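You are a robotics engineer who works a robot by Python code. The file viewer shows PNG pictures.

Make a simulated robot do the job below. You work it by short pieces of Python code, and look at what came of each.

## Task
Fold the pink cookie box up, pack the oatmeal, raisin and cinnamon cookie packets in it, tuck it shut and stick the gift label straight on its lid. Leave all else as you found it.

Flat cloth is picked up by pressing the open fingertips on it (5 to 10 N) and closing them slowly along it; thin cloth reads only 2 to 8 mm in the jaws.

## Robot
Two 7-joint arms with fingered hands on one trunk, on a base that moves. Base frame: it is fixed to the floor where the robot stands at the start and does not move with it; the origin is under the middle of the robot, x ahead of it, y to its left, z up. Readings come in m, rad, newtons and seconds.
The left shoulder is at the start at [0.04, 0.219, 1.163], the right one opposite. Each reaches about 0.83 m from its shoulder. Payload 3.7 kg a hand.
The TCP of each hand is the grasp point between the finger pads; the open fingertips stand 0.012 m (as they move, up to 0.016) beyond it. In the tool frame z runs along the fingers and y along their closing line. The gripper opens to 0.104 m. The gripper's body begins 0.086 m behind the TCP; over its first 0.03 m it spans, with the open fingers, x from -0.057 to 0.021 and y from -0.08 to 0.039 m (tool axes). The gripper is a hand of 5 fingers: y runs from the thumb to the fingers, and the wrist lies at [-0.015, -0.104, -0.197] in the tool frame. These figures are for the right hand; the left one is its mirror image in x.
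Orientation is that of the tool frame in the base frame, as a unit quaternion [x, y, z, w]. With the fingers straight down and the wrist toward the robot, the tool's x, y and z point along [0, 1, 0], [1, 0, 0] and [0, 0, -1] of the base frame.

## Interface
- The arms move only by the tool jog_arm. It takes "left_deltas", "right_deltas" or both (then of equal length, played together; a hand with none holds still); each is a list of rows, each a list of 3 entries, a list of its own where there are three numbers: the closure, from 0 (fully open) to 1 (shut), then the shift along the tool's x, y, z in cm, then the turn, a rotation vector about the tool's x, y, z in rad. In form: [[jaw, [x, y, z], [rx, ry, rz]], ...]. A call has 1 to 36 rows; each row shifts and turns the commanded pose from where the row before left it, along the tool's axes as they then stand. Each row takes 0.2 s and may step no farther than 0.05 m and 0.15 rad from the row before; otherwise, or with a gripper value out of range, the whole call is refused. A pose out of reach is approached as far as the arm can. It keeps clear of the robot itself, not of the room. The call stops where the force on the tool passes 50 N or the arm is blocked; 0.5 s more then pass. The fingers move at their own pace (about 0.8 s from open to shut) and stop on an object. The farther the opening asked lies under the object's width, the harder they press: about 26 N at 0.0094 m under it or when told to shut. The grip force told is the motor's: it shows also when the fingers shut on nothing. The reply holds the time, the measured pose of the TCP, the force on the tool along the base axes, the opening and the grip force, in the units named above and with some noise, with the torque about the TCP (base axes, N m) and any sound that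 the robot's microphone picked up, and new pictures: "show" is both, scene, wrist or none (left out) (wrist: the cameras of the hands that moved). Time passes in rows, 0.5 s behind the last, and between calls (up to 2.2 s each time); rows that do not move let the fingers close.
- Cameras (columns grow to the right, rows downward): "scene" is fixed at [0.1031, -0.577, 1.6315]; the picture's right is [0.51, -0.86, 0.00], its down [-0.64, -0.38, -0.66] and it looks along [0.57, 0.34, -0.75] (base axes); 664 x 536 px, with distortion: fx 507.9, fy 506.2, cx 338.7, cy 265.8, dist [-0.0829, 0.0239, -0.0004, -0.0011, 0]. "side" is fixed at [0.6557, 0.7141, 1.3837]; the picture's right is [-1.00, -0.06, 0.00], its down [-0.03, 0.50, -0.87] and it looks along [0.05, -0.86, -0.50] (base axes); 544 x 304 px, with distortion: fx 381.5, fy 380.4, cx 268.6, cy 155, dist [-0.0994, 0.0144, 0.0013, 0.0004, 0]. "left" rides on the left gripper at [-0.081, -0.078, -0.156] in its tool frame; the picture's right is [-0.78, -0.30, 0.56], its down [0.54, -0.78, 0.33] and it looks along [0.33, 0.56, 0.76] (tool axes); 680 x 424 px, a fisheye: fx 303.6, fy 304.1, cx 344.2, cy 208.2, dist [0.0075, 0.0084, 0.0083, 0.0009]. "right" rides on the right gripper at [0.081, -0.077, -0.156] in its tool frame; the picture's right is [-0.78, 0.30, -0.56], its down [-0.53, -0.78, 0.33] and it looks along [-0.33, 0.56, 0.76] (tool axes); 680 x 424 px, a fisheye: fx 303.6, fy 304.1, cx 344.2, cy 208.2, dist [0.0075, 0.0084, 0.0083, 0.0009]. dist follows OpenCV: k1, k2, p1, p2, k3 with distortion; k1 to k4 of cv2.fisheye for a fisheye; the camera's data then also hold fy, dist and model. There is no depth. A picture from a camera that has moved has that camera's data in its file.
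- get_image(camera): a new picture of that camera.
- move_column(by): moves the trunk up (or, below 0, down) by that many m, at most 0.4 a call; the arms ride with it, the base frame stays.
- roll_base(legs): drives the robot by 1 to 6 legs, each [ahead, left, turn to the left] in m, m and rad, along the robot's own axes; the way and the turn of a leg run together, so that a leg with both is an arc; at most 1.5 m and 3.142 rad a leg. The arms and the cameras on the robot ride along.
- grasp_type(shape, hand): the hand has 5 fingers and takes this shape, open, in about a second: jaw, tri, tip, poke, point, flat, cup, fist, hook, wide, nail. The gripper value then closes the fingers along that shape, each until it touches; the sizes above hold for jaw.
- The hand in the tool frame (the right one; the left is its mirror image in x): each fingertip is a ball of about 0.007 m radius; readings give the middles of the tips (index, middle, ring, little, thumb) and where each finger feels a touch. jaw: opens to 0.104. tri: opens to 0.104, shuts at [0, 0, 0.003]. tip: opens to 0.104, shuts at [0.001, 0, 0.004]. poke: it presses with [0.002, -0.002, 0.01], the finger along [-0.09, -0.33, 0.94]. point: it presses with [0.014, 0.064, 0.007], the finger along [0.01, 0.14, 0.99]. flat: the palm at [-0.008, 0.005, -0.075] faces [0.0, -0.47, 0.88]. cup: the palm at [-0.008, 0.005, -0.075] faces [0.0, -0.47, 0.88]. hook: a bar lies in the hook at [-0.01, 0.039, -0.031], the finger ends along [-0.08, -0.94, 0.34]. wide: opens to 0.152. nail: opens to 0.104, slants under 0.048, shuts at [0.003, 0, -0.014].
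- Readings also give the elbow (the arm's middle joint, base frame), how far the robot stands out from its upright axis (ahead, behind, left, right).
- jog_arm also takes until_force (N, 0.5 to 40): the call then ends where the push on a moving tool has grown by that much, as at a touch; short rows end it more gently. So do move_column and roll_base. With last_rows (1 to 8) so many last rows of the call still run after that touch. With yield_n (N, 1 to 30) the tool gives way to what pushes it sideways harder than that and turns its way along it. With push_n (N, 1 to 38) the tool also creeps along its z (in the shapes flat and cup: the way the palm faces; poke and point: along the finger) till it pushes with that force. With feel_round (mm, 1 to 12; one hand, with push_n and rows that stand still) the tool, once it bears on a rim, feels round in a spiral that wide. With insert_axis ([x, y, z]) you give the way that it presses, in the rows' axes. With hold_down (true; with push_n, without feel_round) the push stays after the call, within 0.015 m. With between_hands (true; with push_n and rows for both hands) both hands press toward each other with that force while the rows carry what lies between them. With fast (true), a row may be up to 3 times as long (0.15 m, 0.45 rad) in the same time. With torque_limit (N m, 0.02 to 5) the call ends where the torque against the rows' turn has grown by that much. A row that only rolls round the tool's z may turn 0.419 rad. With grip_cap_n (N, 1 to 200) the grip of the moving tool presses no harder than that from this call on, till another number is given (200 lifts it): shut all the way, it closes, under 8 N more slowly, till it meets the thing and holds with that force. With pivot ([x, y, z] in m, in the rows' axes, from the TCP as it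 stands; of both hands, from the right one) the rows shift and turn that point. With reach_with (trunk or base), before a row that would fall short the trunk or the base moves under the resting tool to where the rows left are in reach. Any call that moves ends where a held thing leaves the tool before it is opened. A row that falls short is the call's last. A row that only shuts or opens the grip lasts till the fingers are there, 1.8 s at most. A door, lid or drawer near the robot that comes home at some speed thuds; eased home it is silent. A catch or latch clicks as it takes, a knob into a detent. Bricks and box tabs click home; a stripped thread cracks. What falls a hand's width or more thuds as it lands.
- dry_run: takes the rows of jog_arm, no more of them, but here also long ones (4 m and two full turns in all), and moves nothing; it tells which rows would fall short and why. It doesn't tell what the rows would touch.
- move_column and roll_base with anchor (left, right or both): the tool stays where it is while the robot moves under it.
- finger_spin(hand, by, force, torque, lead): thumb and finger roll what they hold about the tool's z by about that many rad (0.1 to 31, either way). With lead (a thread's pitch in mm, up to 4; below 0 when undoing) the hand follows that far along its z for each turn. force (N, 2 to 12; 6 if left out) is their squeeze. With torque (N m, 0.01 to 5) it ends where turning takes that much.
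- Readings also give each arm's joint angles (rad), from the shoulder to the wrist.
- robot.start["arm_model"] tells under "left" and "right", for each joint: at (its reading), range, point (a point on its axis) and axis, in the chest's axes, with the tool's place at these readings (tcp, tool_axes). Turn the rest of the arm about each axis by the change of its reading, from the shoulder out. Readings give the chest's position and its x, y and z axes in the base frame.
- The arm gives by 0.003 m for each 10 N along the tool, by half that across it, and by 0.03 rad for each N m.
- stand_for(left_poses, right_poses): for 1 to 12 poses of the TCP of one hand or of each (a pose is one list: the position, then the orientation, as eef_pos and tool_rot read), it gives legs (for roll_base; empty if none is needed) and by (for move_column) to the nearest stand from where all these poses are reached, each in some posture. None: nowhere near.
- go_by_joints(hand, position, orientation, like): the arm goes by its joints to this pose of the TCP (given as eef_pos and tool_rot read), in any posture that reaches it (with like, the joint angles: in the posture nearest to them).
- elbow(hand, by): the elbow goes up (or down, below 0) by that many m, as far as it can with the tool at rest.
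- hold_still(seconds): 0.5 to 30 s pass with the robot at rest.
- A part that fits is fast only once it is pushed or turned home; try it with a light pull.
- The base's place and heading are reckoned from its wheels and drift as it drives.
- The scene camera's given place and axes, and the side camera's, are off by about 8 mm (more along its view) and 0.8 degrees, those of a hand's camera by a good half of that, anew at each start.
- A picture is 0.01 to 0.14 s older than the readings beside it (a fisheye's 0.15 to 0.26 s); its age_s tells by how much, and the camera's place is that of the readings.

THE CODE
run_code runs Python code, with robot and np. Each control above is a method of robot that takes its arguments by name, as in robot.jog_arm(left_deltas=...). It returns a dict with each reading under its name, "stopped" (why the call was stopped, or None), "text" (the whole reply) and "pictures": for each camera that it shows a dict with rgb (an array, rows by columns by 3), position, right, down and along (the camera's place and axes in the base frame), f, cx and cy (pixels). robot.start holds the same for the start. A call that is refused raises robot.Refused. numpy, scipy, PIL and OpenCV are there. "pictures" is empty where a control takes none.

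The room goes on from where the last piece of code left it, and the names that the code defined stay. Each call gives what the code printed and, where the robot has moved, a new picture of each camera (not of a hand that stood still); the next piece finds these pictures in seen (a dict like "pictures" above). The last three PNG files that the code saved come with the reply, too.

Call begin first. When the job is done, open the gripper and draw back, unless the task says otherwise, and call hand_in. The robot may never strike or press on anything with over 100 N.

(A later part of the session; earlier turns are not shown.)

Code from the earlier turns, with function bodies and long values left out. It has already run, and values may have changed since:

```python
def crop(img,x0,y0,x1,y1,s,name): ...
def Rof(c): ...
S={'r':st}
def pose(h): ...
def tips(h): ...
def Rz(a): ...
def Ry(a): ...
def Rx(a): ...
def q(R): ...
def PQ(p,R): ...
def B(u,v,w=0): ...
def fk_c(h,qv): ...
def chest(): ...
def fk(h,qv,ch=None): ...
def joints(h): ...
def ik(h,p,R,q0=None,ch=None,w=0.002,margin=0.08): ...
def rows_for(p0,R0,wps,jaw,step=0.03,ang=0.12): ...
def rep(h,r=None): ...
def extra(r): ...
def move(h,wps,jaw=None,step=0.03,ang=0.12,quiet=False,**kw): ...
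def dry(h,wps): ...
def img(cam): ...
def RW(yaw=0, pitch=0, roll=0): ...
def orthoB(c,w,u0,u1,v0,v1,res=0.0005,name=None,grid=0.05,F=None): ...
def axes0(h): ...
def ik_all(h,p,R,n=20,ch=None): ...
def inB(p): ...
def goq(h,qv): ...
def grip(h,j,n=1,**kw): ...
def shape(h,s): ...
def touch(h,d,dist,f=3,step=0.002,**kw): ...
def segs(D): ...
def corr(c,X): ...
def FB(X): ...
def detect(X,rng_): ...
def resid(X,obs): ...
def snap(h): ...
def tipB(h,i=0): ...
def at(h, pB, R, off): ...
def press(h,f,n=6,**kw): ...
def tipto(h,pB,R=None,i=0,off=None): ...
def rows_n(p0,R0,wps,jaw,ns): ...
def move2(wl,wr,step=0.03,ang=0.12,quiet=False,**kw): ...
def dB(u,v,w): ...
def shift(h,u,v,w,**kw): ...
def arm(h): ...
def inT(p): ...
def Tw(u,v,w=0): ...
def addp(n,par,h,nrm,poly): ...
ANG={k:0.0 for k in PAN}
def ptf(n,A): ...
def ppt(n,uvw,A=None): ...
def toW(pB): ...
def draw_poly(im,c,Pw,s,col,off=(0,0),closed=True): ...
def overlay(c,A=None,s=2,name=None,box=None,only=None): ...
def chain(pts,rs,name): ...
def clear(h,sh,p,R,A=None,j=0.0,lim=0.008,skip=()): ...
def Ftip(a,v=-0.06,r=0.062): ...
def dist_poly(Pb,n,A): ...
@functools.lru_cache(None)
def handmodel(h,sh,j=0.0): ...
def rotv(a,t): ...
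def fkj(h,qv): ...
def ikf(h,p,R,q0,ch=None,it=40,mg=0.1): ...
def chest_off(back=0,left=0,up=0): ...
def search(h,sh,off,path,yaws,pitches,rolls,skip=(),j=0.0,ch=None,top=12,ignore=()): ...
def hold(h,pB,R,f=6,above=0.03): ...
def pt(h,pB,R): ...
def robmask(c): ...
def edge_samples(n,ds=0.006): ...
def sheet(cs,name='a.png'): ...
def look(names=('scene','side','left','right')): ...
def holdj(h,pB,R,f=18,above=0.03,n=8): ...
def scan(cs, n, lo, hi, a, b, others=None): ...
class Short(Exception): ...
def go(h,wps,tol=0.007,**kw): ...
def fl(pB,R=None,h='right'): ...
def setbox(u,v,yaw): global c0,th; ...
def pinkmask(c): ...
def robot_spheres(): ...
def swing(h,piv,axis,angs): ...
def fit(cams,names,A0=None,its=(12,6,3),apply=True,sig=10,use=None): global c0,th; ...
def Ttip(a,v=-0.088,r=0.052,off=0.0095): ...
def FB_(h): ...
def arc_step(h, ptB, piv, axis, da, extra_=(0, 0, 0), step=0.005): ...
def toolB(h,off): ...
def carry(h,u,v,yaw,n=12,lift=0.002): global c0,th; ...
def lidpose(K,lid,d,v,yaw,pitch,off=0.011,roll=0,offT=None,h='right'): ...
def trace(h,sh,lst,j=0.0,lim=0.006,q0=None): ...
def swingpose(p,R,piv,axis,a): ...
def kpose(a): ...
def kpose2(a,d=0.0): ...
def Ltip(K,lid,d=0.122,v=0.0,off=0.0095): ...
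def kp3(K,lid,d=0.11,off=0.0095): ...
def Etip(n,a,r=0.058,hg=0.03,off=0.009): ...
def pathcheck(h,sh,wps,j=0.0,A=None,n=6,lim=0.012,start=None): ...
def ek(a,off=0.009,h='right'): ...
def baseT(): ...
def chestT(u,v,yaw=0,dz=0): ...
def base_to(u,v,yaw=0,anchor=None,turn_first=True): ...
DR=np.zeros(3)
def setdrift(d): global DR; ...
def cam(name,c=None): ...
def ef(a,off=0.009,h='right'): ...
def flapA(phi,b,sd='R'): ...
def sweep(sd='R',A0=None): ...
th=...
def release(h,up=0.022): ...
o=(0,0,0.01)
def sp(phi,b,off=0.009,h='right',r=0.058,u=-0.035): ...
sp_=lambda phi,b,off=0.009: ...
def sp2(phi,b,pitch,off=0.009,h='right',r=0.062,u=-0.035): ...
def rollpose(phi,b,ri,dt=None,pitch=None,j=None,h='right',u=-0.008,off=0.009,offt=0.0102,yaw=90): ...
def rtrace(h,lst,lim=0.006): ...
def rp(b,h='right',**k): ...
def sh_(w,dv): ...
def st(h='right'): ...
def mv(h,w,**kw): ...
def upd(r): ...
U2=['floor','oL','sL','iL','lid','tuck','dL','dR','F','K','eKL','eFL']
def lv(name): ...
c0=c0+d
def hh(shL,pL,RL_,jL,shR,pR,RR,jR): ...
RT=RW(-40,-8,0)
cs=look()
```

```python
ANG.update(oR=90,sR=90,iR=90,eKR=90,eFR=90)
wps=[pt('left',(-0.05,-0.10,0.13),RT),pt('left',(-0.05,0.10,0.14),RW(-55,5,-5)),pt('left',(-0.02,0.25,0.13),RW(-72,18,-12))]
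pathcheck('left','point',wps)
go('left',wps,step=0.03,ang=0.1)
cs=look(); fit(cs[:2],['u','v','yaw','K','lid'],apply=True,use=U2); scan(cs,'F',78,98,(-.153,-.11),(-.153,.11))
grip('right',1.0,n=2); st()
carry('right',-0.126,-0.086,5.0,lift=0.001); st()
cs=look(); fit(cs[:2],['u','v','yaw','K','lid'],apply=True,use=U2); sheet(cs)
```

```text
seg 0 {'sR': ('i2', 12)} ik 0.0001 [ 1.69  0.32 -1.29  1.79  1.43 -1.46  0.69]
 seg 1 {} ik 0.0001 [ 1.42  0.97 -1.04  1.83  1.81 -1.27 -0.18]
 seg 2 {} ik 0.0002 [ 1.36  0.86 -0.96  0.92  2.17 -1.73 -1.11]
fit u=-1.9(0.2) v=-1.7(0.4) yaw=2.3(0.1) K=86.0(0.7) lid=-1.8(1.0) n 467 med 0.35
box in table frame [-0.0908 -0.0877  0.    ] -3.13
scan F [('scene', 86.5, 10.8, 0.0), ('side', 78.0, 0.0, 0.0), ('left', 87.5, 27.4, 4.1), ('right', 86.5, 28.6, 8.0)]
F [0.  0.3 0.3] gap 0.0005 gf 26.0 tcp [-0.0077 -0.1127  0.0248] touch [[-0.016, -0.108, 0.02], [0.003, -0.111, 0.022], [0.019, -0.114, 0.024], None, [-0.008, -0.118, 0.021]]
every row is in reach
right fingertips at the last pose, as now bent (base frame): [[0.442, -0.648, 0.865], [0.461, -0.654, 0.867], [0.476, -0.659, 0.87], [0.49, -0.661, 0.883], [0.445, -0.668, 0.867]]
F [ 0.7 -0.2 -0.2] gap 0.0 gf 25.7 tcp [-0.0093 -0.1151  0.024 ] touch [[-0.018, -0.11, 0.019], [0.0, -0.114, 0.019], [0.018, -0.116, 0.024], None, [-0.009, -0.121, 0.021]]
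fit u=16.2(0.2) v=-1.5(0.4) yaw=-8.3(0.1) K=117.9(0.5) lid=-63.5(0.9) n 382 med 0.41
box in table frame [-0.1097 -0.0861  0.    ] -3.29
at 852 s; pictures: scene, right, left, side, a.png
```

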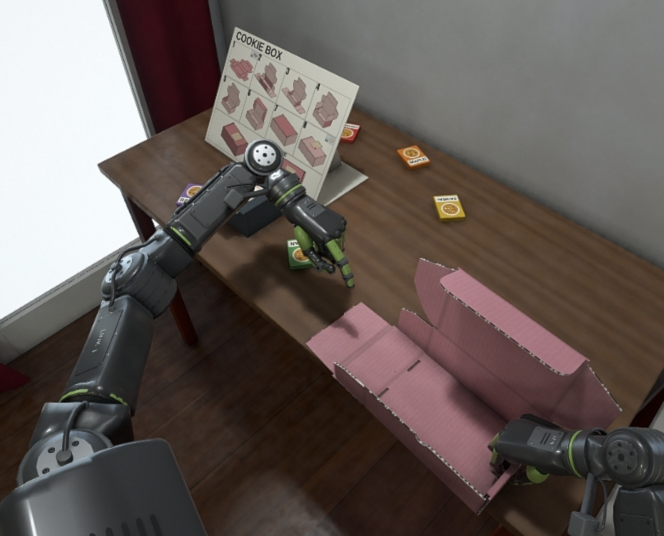

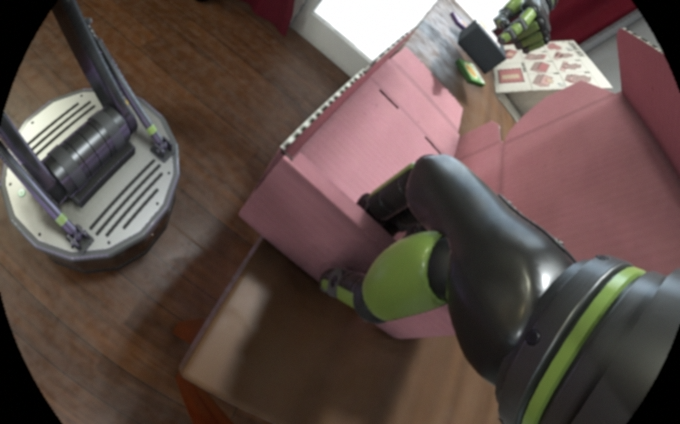

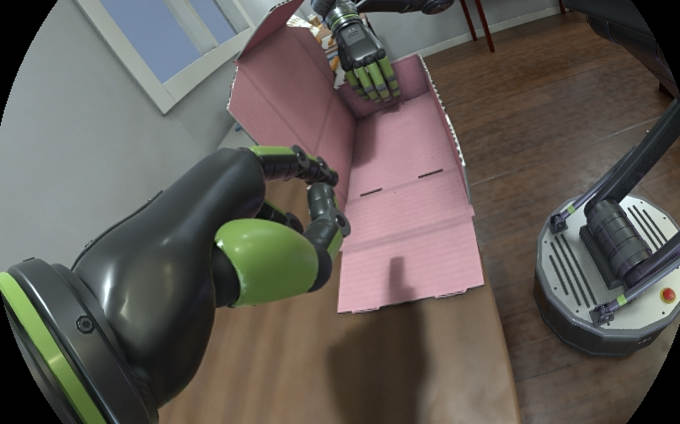

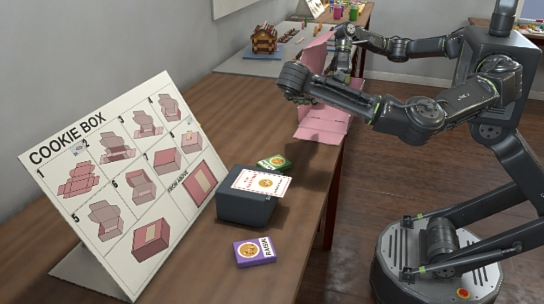

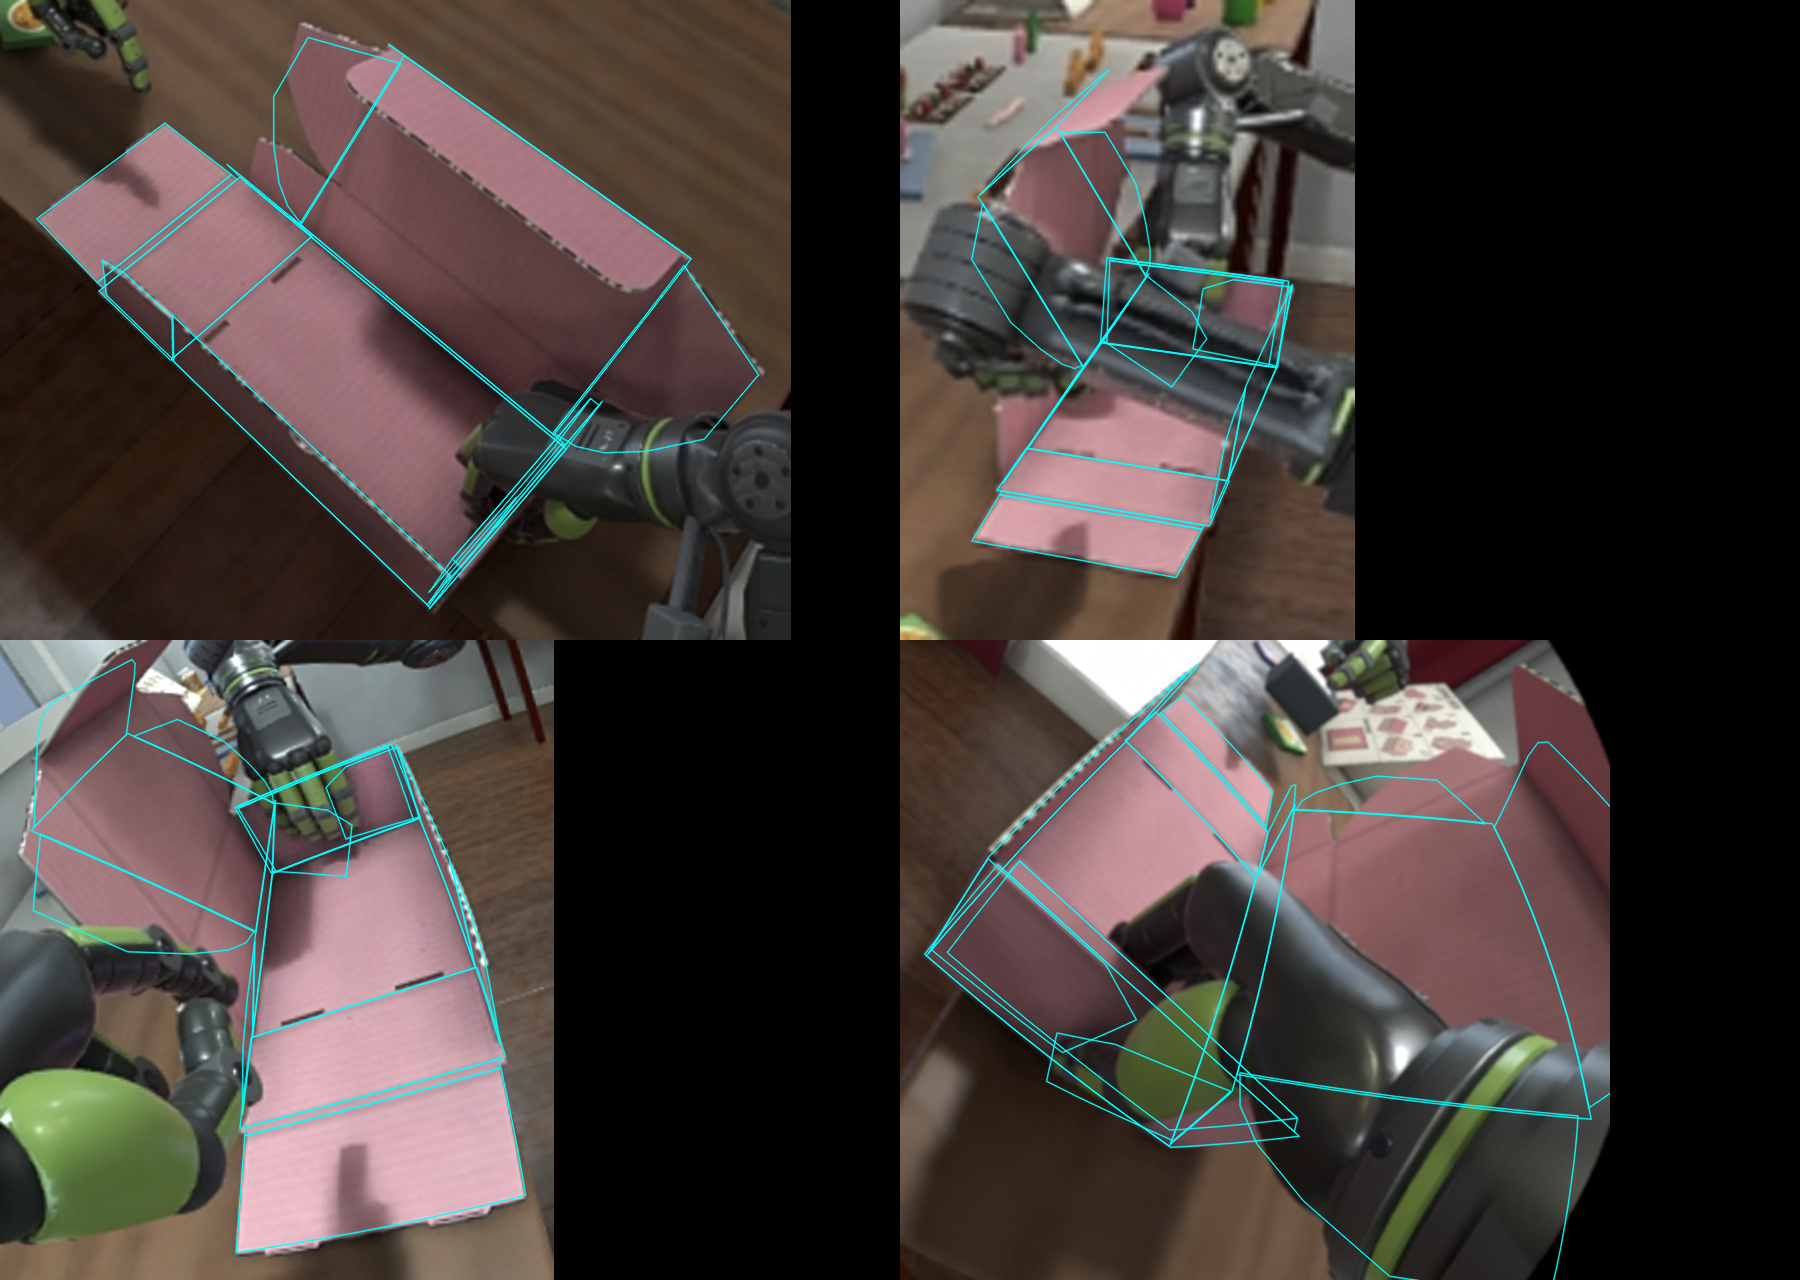

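```python
ANG.update(K=86,lid=-2,F=86.5)
fit(cs[:2],['u','v','yaw','K','lid'],apply=True,use=U2)
grip('right',0.80,n=2); st()
base_to(-0.50,-0.085,0,anchor='both'); arm('left'); arm('right')
cs=look(); fit(cs[:2],['u','v','yaw','K','lid'],apply=True,use=U2); fit(cs[3:],['u','v'],apply=False,use=U2); fit(cs[2:3],['u','v'],apply=False,use=U2)
Rp=RW(-108,14,-14)
wps=[pt('left',(0.09,0.24,0.06),RW(-95,18,-16)),pt('left',(0.11,0.2,0.028),Rp),pt('left',(0.104,0.10,0.022),Rp)]
pathcheck('left','point',wps+[pt('left',(0.086,0.10,0.022),Rp)])
trace('left','point',[(w,ANG) for w in wps])
r=dry('left',wps); sheet(cs)
```

```text
fit u=-0.0(0.2) v=-1.1(0.4) yaw=-0.1(0.1) K=86.3(0.6) lid=-2.2(1.0) n 455 med 0.41
box in table frame [-0.1098 -0.0872  0.    ] -3.37
F [-0.1 -0.4  0.3] gap 0.0213 gf 0.0 tcp [-0.0088 -0.1148  0.0242] touch []
base [-0.503 -0.084  0.014] None
left q [ 1.073  1.211 -0.81   1.508  2.321 -1.539 -0.983] elbowB [-0.271  0.502  0.179] wristB [0.011 0.481 0.255]
right q [ 1.009  0.808 -0.867  1.988  1.717 -1.449 -0.637] elbowB [-0.13  -0.44   0.117] wristB [ 0.021 -0.213  0.224]
fit u=0.0(0.2) v=-0.3(0.4) yaw=0.0(0.1) K=86.4(0.6) lid=-2.3(1.0) n 445 med 0.42
box in table frame [-0.1098 -0.0876  0.    ] -3.32
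fit u=-2.6(0.3) v=0.9(0.8) n 183 med 0.47
fit u=-1.9(0.3) v=3.4(0.7) n 195 med 0.27
 seg 0 {} ik 0.0071 [ 1.57  0.54 -1.93  0.43  2.76 -1.91 -1.7 ]
 seg 1 {} ik 0.0242 [ 1.55  0.33 -2.06  0.29  2.76 -1.91 -1.88]
 seg 2 {} ik 0.0204 [ 1.5   0.13 -1.99  0.18  2.76 -1.91 -1.77]
 seg 3 {'K': ('i2', -1), 'eKL': ('i1', 8)} ik 0.0037 [ 1.55  0.27 -1.98  0.49  2.76 -1.78 -1.71]
{} {} [ 1.57  0.54 -1.93  0.43  2.76 -1.91 -1.7 ] 0.007 elbT [-0.19  0.29  0.22] wrT [0.1  0.35 0.18]
{} {} [ 1.55  0.33 -2.06  0.29  2.76 -1.91 -1.88] 0.024 elbT [-0.16  0.23  0.21] wrT [0.13 0.27 0.18]
{} {} [ 1.5   0.13 -1.99  0.18  2.76 -1.91 -1.77] 0.006 elbT [-0.15  0.16  0.2 ] wrT [0.14 0.17 0.16]
left hand would fall short: row 3, 4, 5 (row 3: joint 6 at its end (1 is at the shoulder); short by 0.007 m and 0.017 rad; no clear posture reaches the last pose from here; it does with the base 0.1 m ahead and 0.0 to the left; it does with the tool turned by [0.07, -0.524, 0.0] rad about the base axes; with reach_with the robot looks for a place from which the rows are in reach)
left fingertips at the last pose, as now bent (base frame): [[0.619, -0.488, 0.869], [0.695, -0.444, 0.9], [0.71, -0.45, 0.901], [0.72, -0.458, 0.903], [0.643, -0.459, 0.887]]
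at 857 s; pictures: scene, right, left, side, a.png
```

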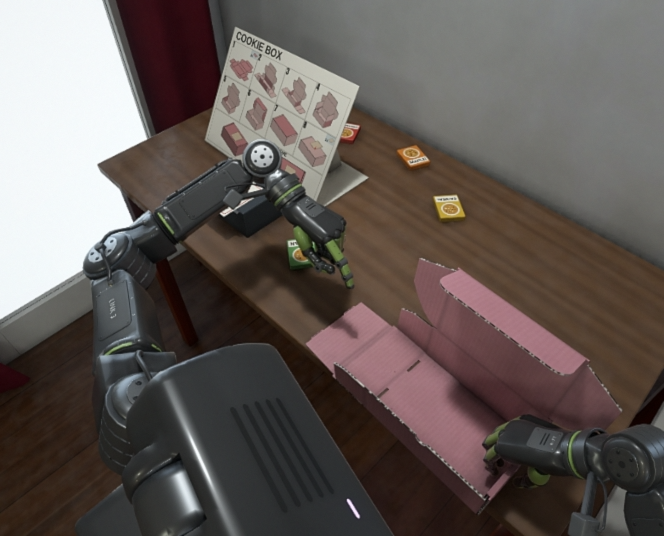

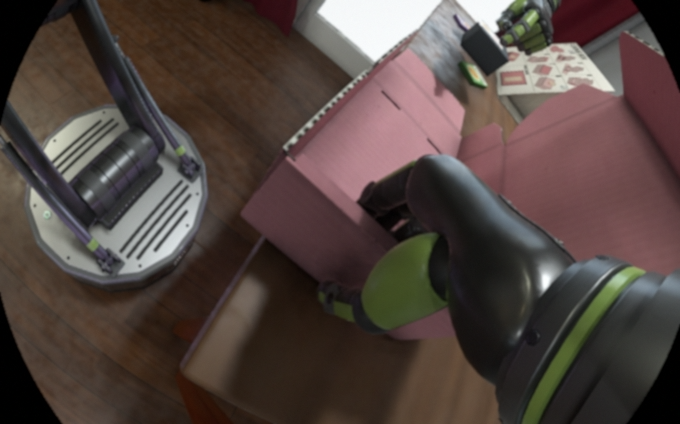

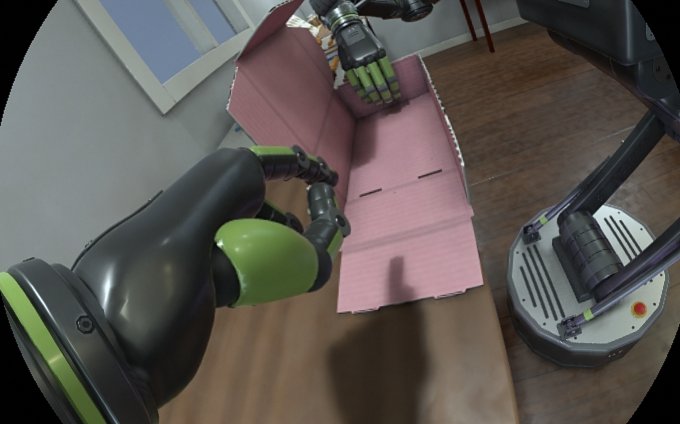

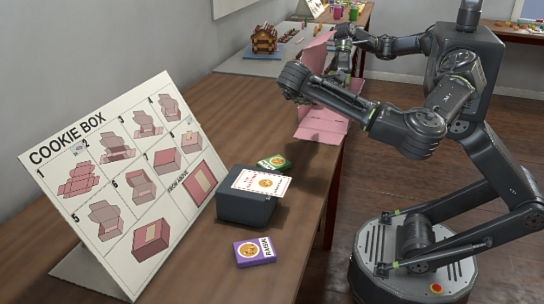

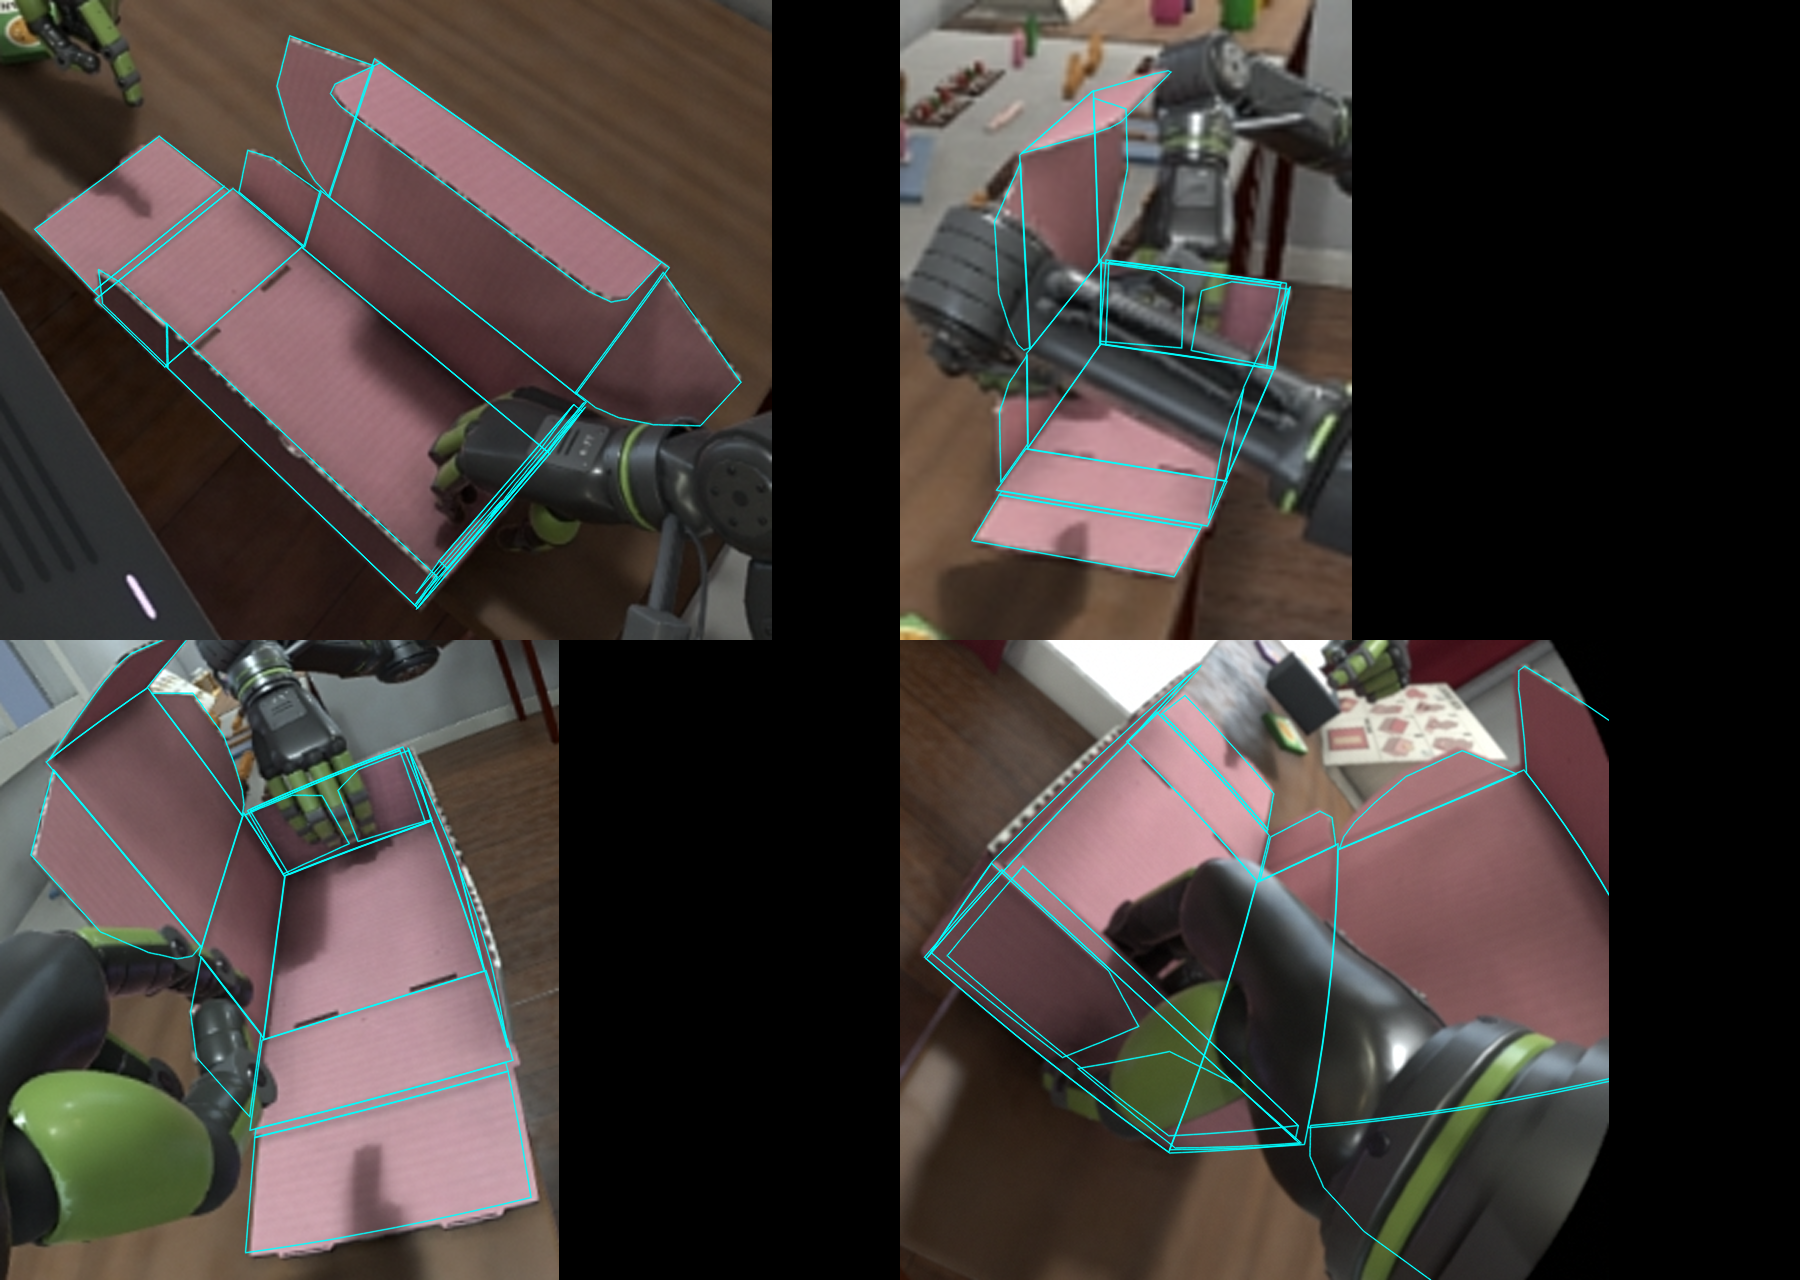

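```python
setdrift(DR+dB(-0.002,0.0015,0))
base_to(-0.485,-0.085,-12,anchor='both'); arm('left'); arm('right')
ekL=lambda a,off=0.009: ek(a,off,'left')
wps=[pt('left',(0.08,0.24,0.06),RW(-90,20,-17)),ekL(0,0.025)[0]]
pathcheck('left','point',wps)
trace('left','point',[ekL(0,0.025)]+[ekL(a) for a in (0,45,90,125)],lim=0.01)
r=dry('left',wps+[ekL(a)[0] for a in (0,45,90,125)])
```

```text
base [ -0.488  -0.084 -12.133] None
left q [ 0.85   1.742 -0.874  1.714  2.656 -1.353 -1.23 ] elbowB [-0.279  0.51   0.261] wristB [0.013 0.481 0.254]
right q [ 1.086  0.543 -0.96   1.866  1.686 -1.508 -0.686] elbowB [-0.148 -0.425  0.109] wristB [ 0.02  -0.214  0.223]
 seg 0 {} ik 0.0001 [ 1.01  1.11 -0.84  1.08  2.29 -1.83 -1.31]
 seg 1 {'eKL': ('i2', 9)} ik 0.0001 [ 1.14  0.82 -0.98  0.82  2.21 -1.91 -1.44]
{} {} [ 1.14  0.82 -0.98  0.82  2.21 -1.91 -1.44] 0.0 elbT [-0.15  0.3   0.14] wrT [0.14 0.28 0.13]
{} {'eKL': ('i2', 0)} [ 1.09  0.89 -0.96  0.95  2.25 -1.86 -1.4 ] 0.0 elbT [-0.17  0.31  0.14] wrT [0.13 0.28 0.13]
{'eKL': 45} {'eKL': ('i2', 0)} [ 0.85  1.2  -0.88  1.46  2.39 -1.49 -1.22] 0.0 elbT [-0.24  0.39  0.15] wrT [0.04 0.29 0.14]
{'eKL': 90} {'eKL': ('i2', 0)} [ 0.71  1.37 -0.86  1.79  2.43 -1.13 -1.09] 0.0 elbT [-0.28  0.41  0.18] wrT [-0.03  0.27  0.14]
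{'eKL': 125} {'eKL': ('i2', 1)} [ 0.7   1.4  -0.89  1.95  2.35 -0.89 -0.92] 0.0 elbT [-0.29  0.42  0.18] wrT [-0.06  0.24  0.14]
every row is in reach
left fingertips at the last pose, as now bent (base frame): [[0.54, -0.472, 0.88], [0.576, -0.388, 0.9], [0.592, -0.384, 0.9], [0.605, -0.384, 0.9], [0.543, -0.432, 0.894]]
at 860 s; pictures: scene, side
```

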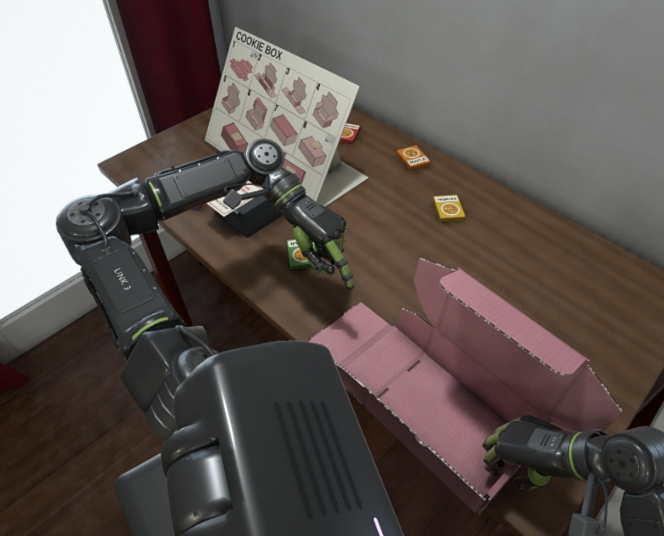

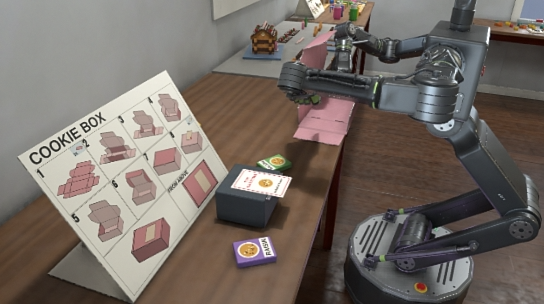

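```python
grip('right',1.0,n=2,grip_cap_n=8); st()
go('left',wps,step=0.02,ang=0.1); print(tipB('left'))
p,R=pose('left')
go('left',[(p+dB(-0.016-0.043,-0.008,0),None)],step=0.004); print(FB_('left'))
shift('left',0.025,0,0,quiet=True)
piv=B(-0.009,-0.116); c0=piv+Rz(7)@(c0-piv); th+=7
cs=look(); fit(cs[:2],['u','v','yaw'],apply=True,use=U2); fit(cs[:2],['u','v','yaw','K','lid'],apply=True,use=U2); sheet(cs)
```

```text
F [-0.  -0.4  0.6] gap 0.0051 gf 7.7 tcp [-0.0116 -0.1175  0.0251] touch [[-0.019, -0.115, 0.021], [-0.002, -0.116, 0.022], [0.013, -0.115, 0.024], None, [-0.009, -0.124, 0.023]]
[0.105  0.1732 0.0329]
[ 0.8972  0.2121 -0.02  ]
fit u=2.7(0.2) v=-1.1(0.3) yaw=-0.9(0.1) n 361 med 0.39
box in table frame [-0.1212 -0.0874  0.    ] 2.77
fit u=0.4(0.3) v=0.0(0.3) yaw=0.0(0.1) K=85.3(0.8) lid=-0.1(1.3) n 361 med 0.38
box in table frame [-0.1208 -0.0874  0.    ] 2.82
at 870 s; pictures: scene, right, left, side, a.png
```

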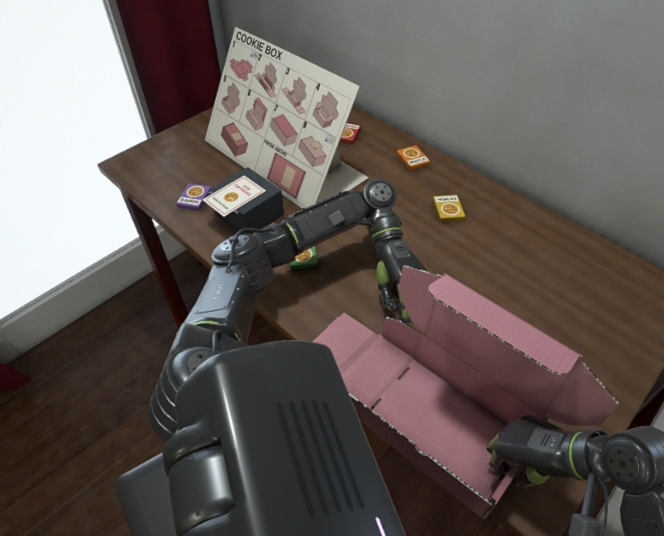

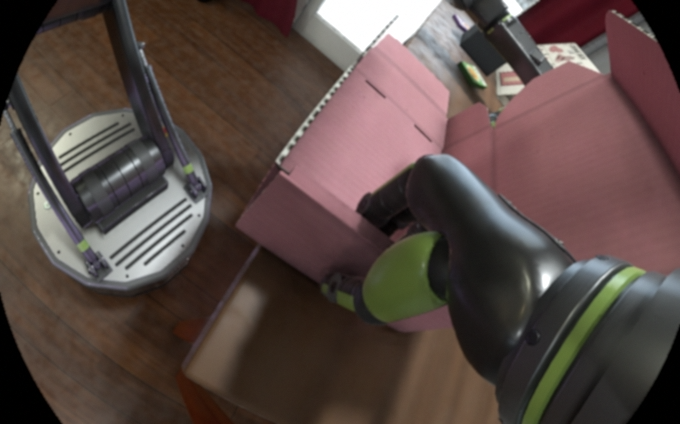

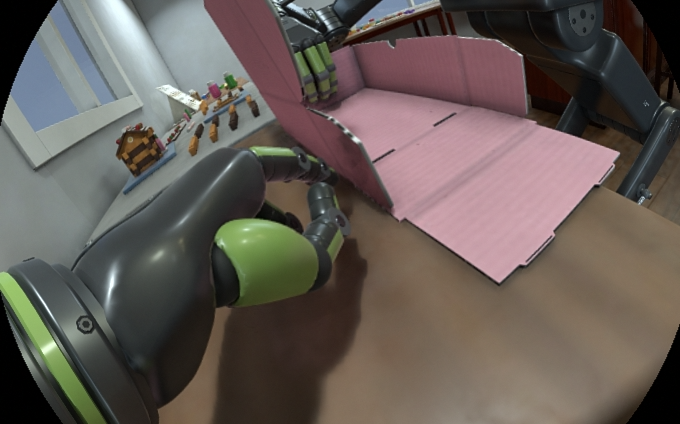

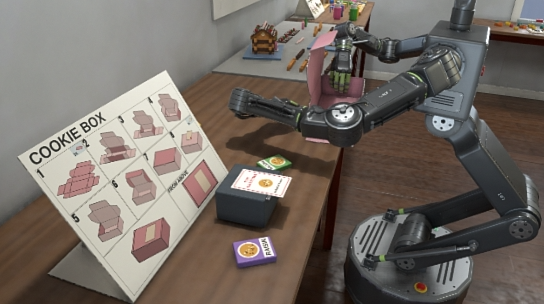

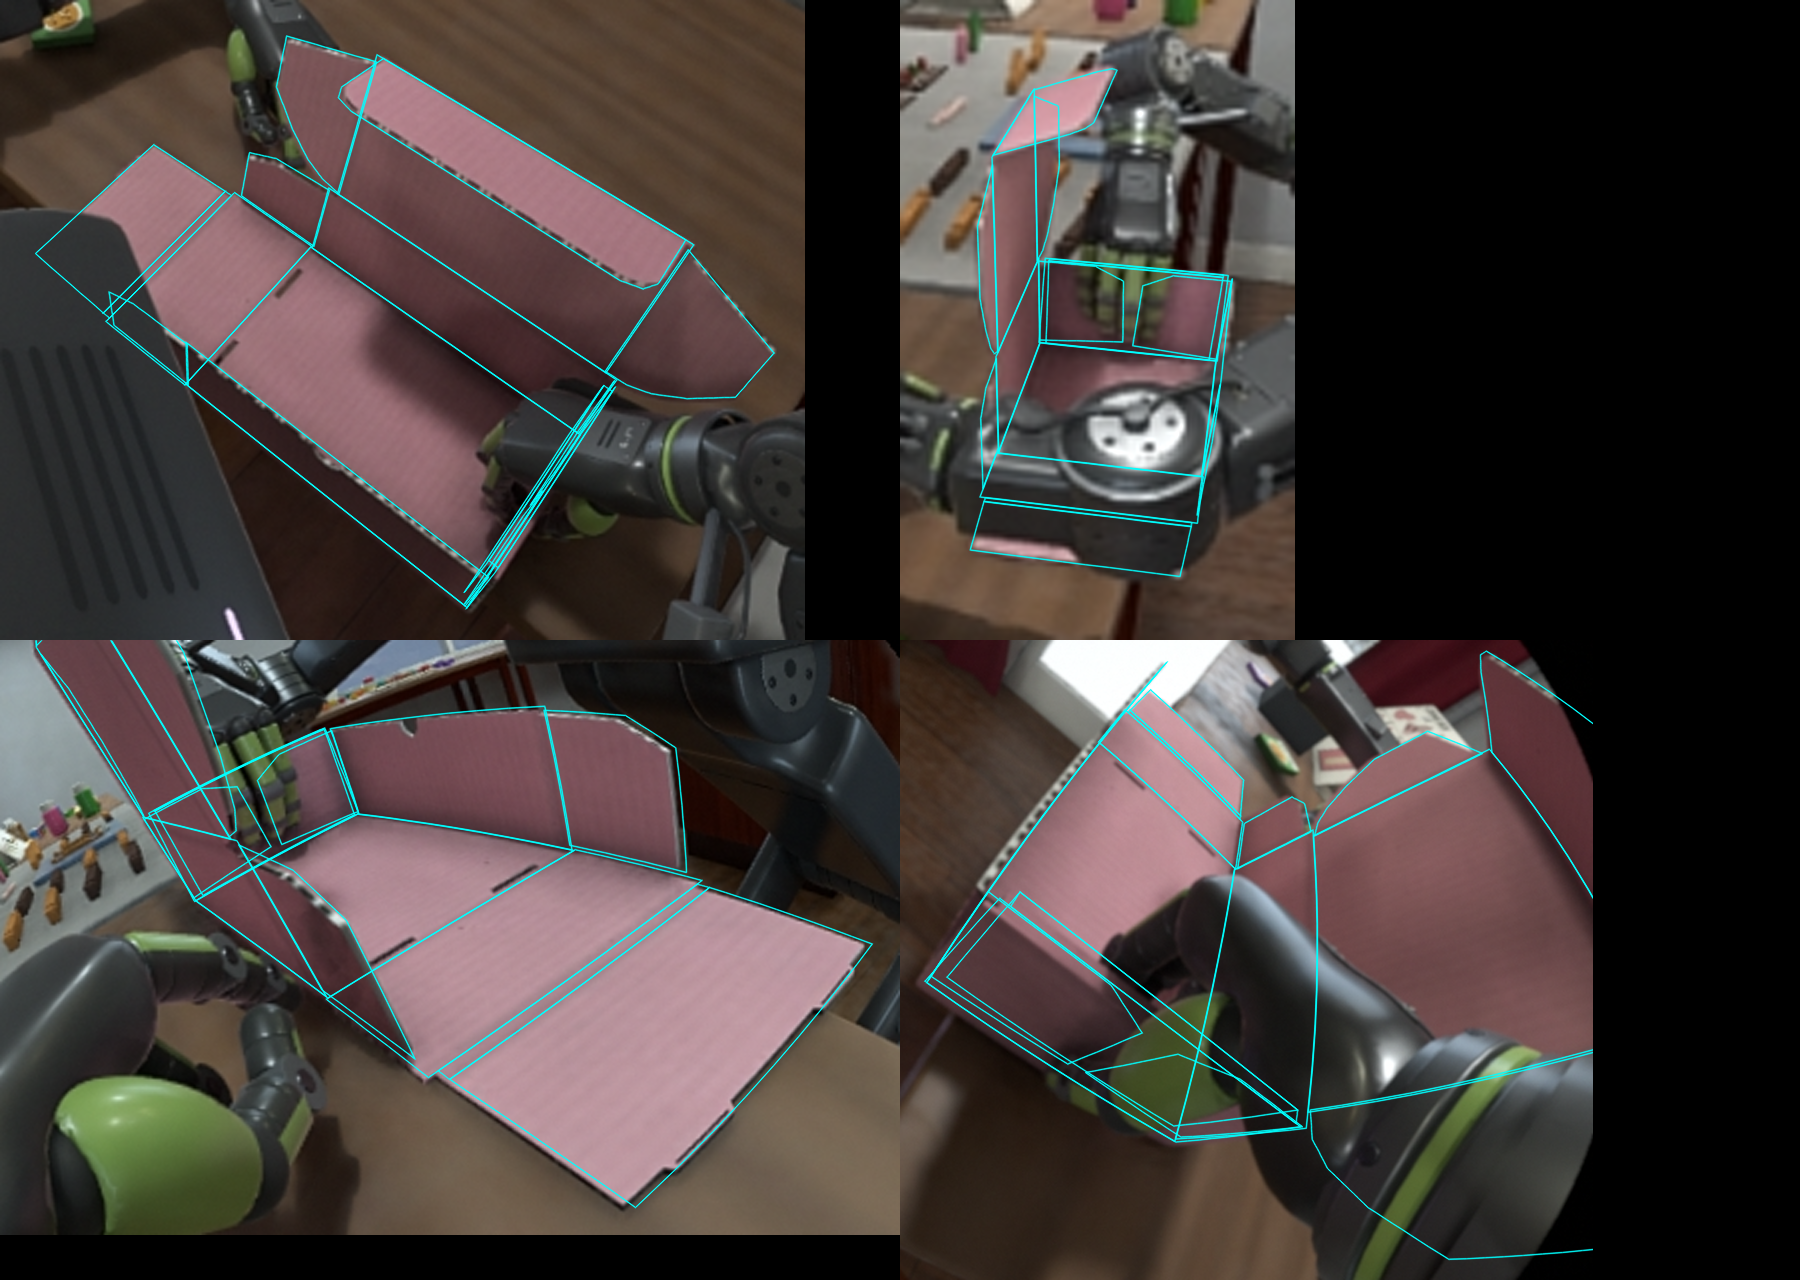

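```python
grip('right',0.55,n=3,grip_cap_n=200)
RR2=RW(62,0,1)
p,R=pose('right')
wps=[(p+[0,0,0.075],R),(at('right',(-0.008,-0.05,0.092),RR2,o),RR2),(at('right',(0.0,-0.048,0.02),RR2,o),RR2)]
pathcheck('right','jaw',wps,j=0.55,lim=0.014)
go('right',wps,step=0.02,ang=0.1)
holdj('right',(0.0,-0.048),RR2,20,above=0.012)
cs=look(); fit(cs[:2],['u','v','yaw','K','lid'],apply=True,use=U2); fit(cs[3:],['u','v'],apply=False,use=U2); fit(cs[2:3],['u','v'],apply=False,use=U2)
scan(cs,'F',78,98,(-.153,-.11),(-.153,.11)); sheet(cs)
```

```text
seg 0 {'eKR': ('l2', 14), 'iR': ('l2', 8), 'sR': ('l2', 9)} ik 0.0002 [ 1.23  0.51 -0.9   1.84  1.8  -1.6  -0.6 ]
 seg 1 {'oR': ('t2', 12), 'sR': ('t2', 12), 'iR': ('t2', 13)} ik 0.0 [ 1.29  0.43 -1.    2.03  1.44 -1.44  0.16]
 seg 2 {} ik 0.0003 [ 1.15  0.46 -1.1   2.03  1.29 -1.33  0.09]
  !! stopped in row 8 (right hand): the force on the tool changed by as much as was asked; the commanded pose now lies on the row's line, as far along as the tool got
hold right [ 0.0017 -0.046   0.0086] [-1.6, -1.5, 23.1] [None, [-0.0122, 0.0297, 0.0115], None, None, [0.0035, -0.0367, 0.0126]]
[[0.0049, 0.0313, 0.0043], [-0.011, 0.0299, 0.0044], [-0.0276, 0.031, -0.0002], [-0.0428, 0.0335, -0.0137], [0.0005, -0.0318, 0.0032]]
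fit u=-0.4(0.3) v=0.1(0.3) yaw=0.0(0.1) K=83.8(1.1) lid=2.0(1.6) n 383 med 0.39
box in table frame [-0.1212 -0.0873  0.    ] 2.85
fit u=-1.3(0.2) v=0.8(0.8) n 129 med 0.26
fit u=0.9(0.3) v=0.0(0.5) n 233 med 0.34
scan F [('scene', 86.5, 6.9, 0.0), ('side', 87.5, 1.3, 0.1), ('left', 78.0, 5.5, 4.8), ('right', 86.0, 22.4, 0.0)]
at 880 s; pictures: scene, right, side, a.png
```

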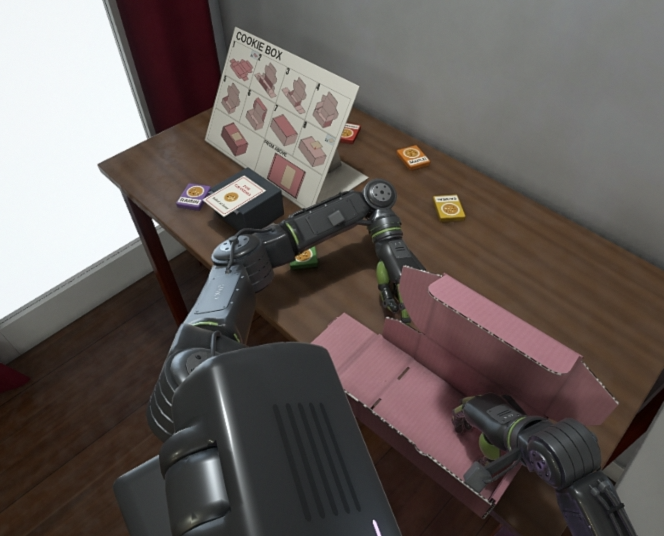

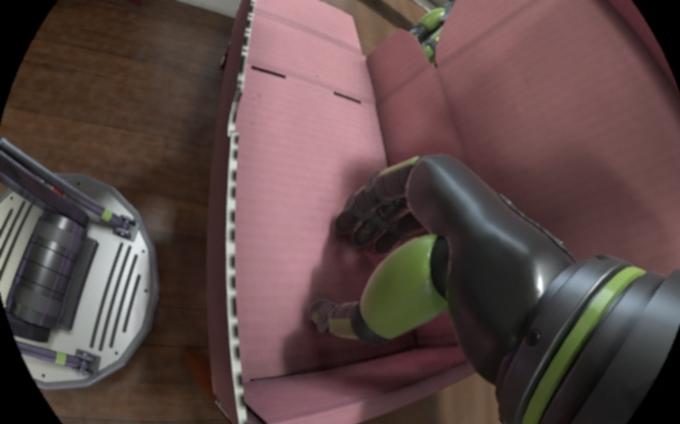

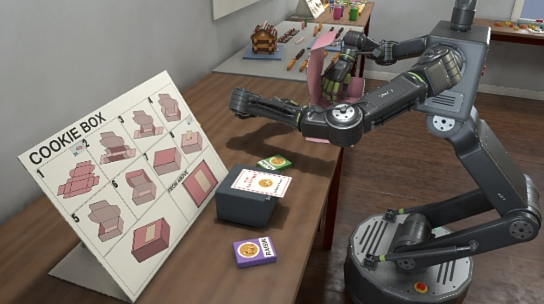

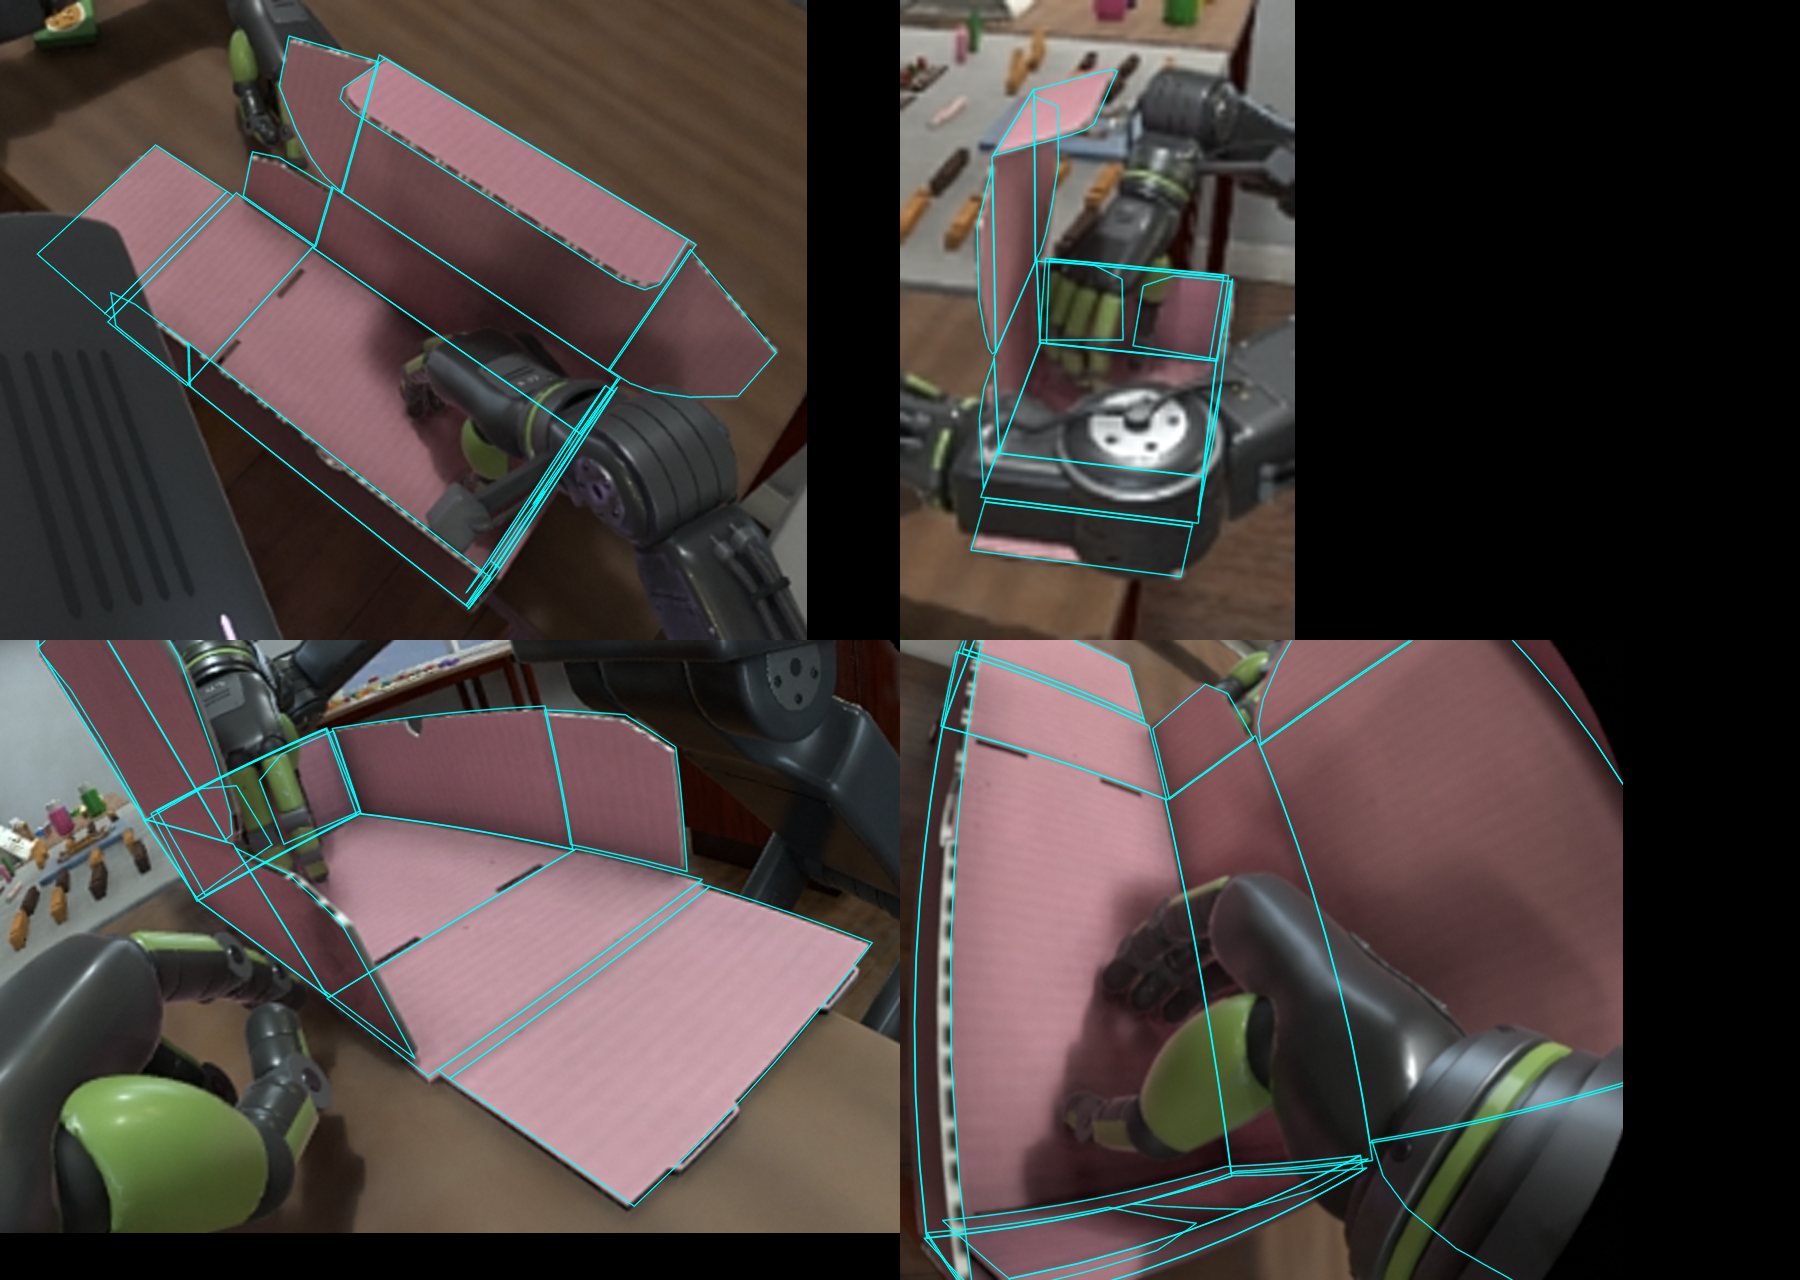

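```python
ANG.update(K=85.5,lid=-0.7)
print(tipB('left'))
go('left',[ekL(0,0.022)[0]],step=0.01,ang=0.06)
go('left',[ekL(a)[0] for a in (0,10,20,30,45,60,75,90)],step=0.006,ang=0.05); print(FB_('left'),tipB('left'))
go('left',[ekL(a)[0] for a in (100,110,117,124)],step=0.005,ang=0.05); print(FB_('left'),tipB('left'))
go('left',[ekL(a)[0] for a in (110,95,85)]+[ekL(80,0.04)[0]],step=0.01,ang=0.06)
ANG['eKL']=88; cs=look(); scan(cs,'eKL',70,110,(0.153,0.117),(0.149,0.166)); scan(cs,'eKL',70,110,(0.149,0.166),(0.136,0.19)); sheet(cs)
```

```text
[0.0977 0.1568 0.0318]
[-0.0538  0.3868 -0.22  ] [0.0213 0.1276 0.036 ]
[-0.0721  0.8008 -0.42  ] [0.0256 0.0903 0.0367]
scan eKL [('scene', 87.5, 2.6, 0.8), ('side', 70.0, 0.0, 0.0), ('left', 72.5, 0.8, 0.1), ('right', 93.0, 1.8, 0.4)]
scan eKL [('scene', 87.5, 5.6, 0.0), ('side', 70.0, 0.0, 0.0), ('left', 72.0, 0.7, 0.0), ('right', 90.0, 5.0, 0.1)]
at 895 s; pictures: scene, left, side, a.png
```

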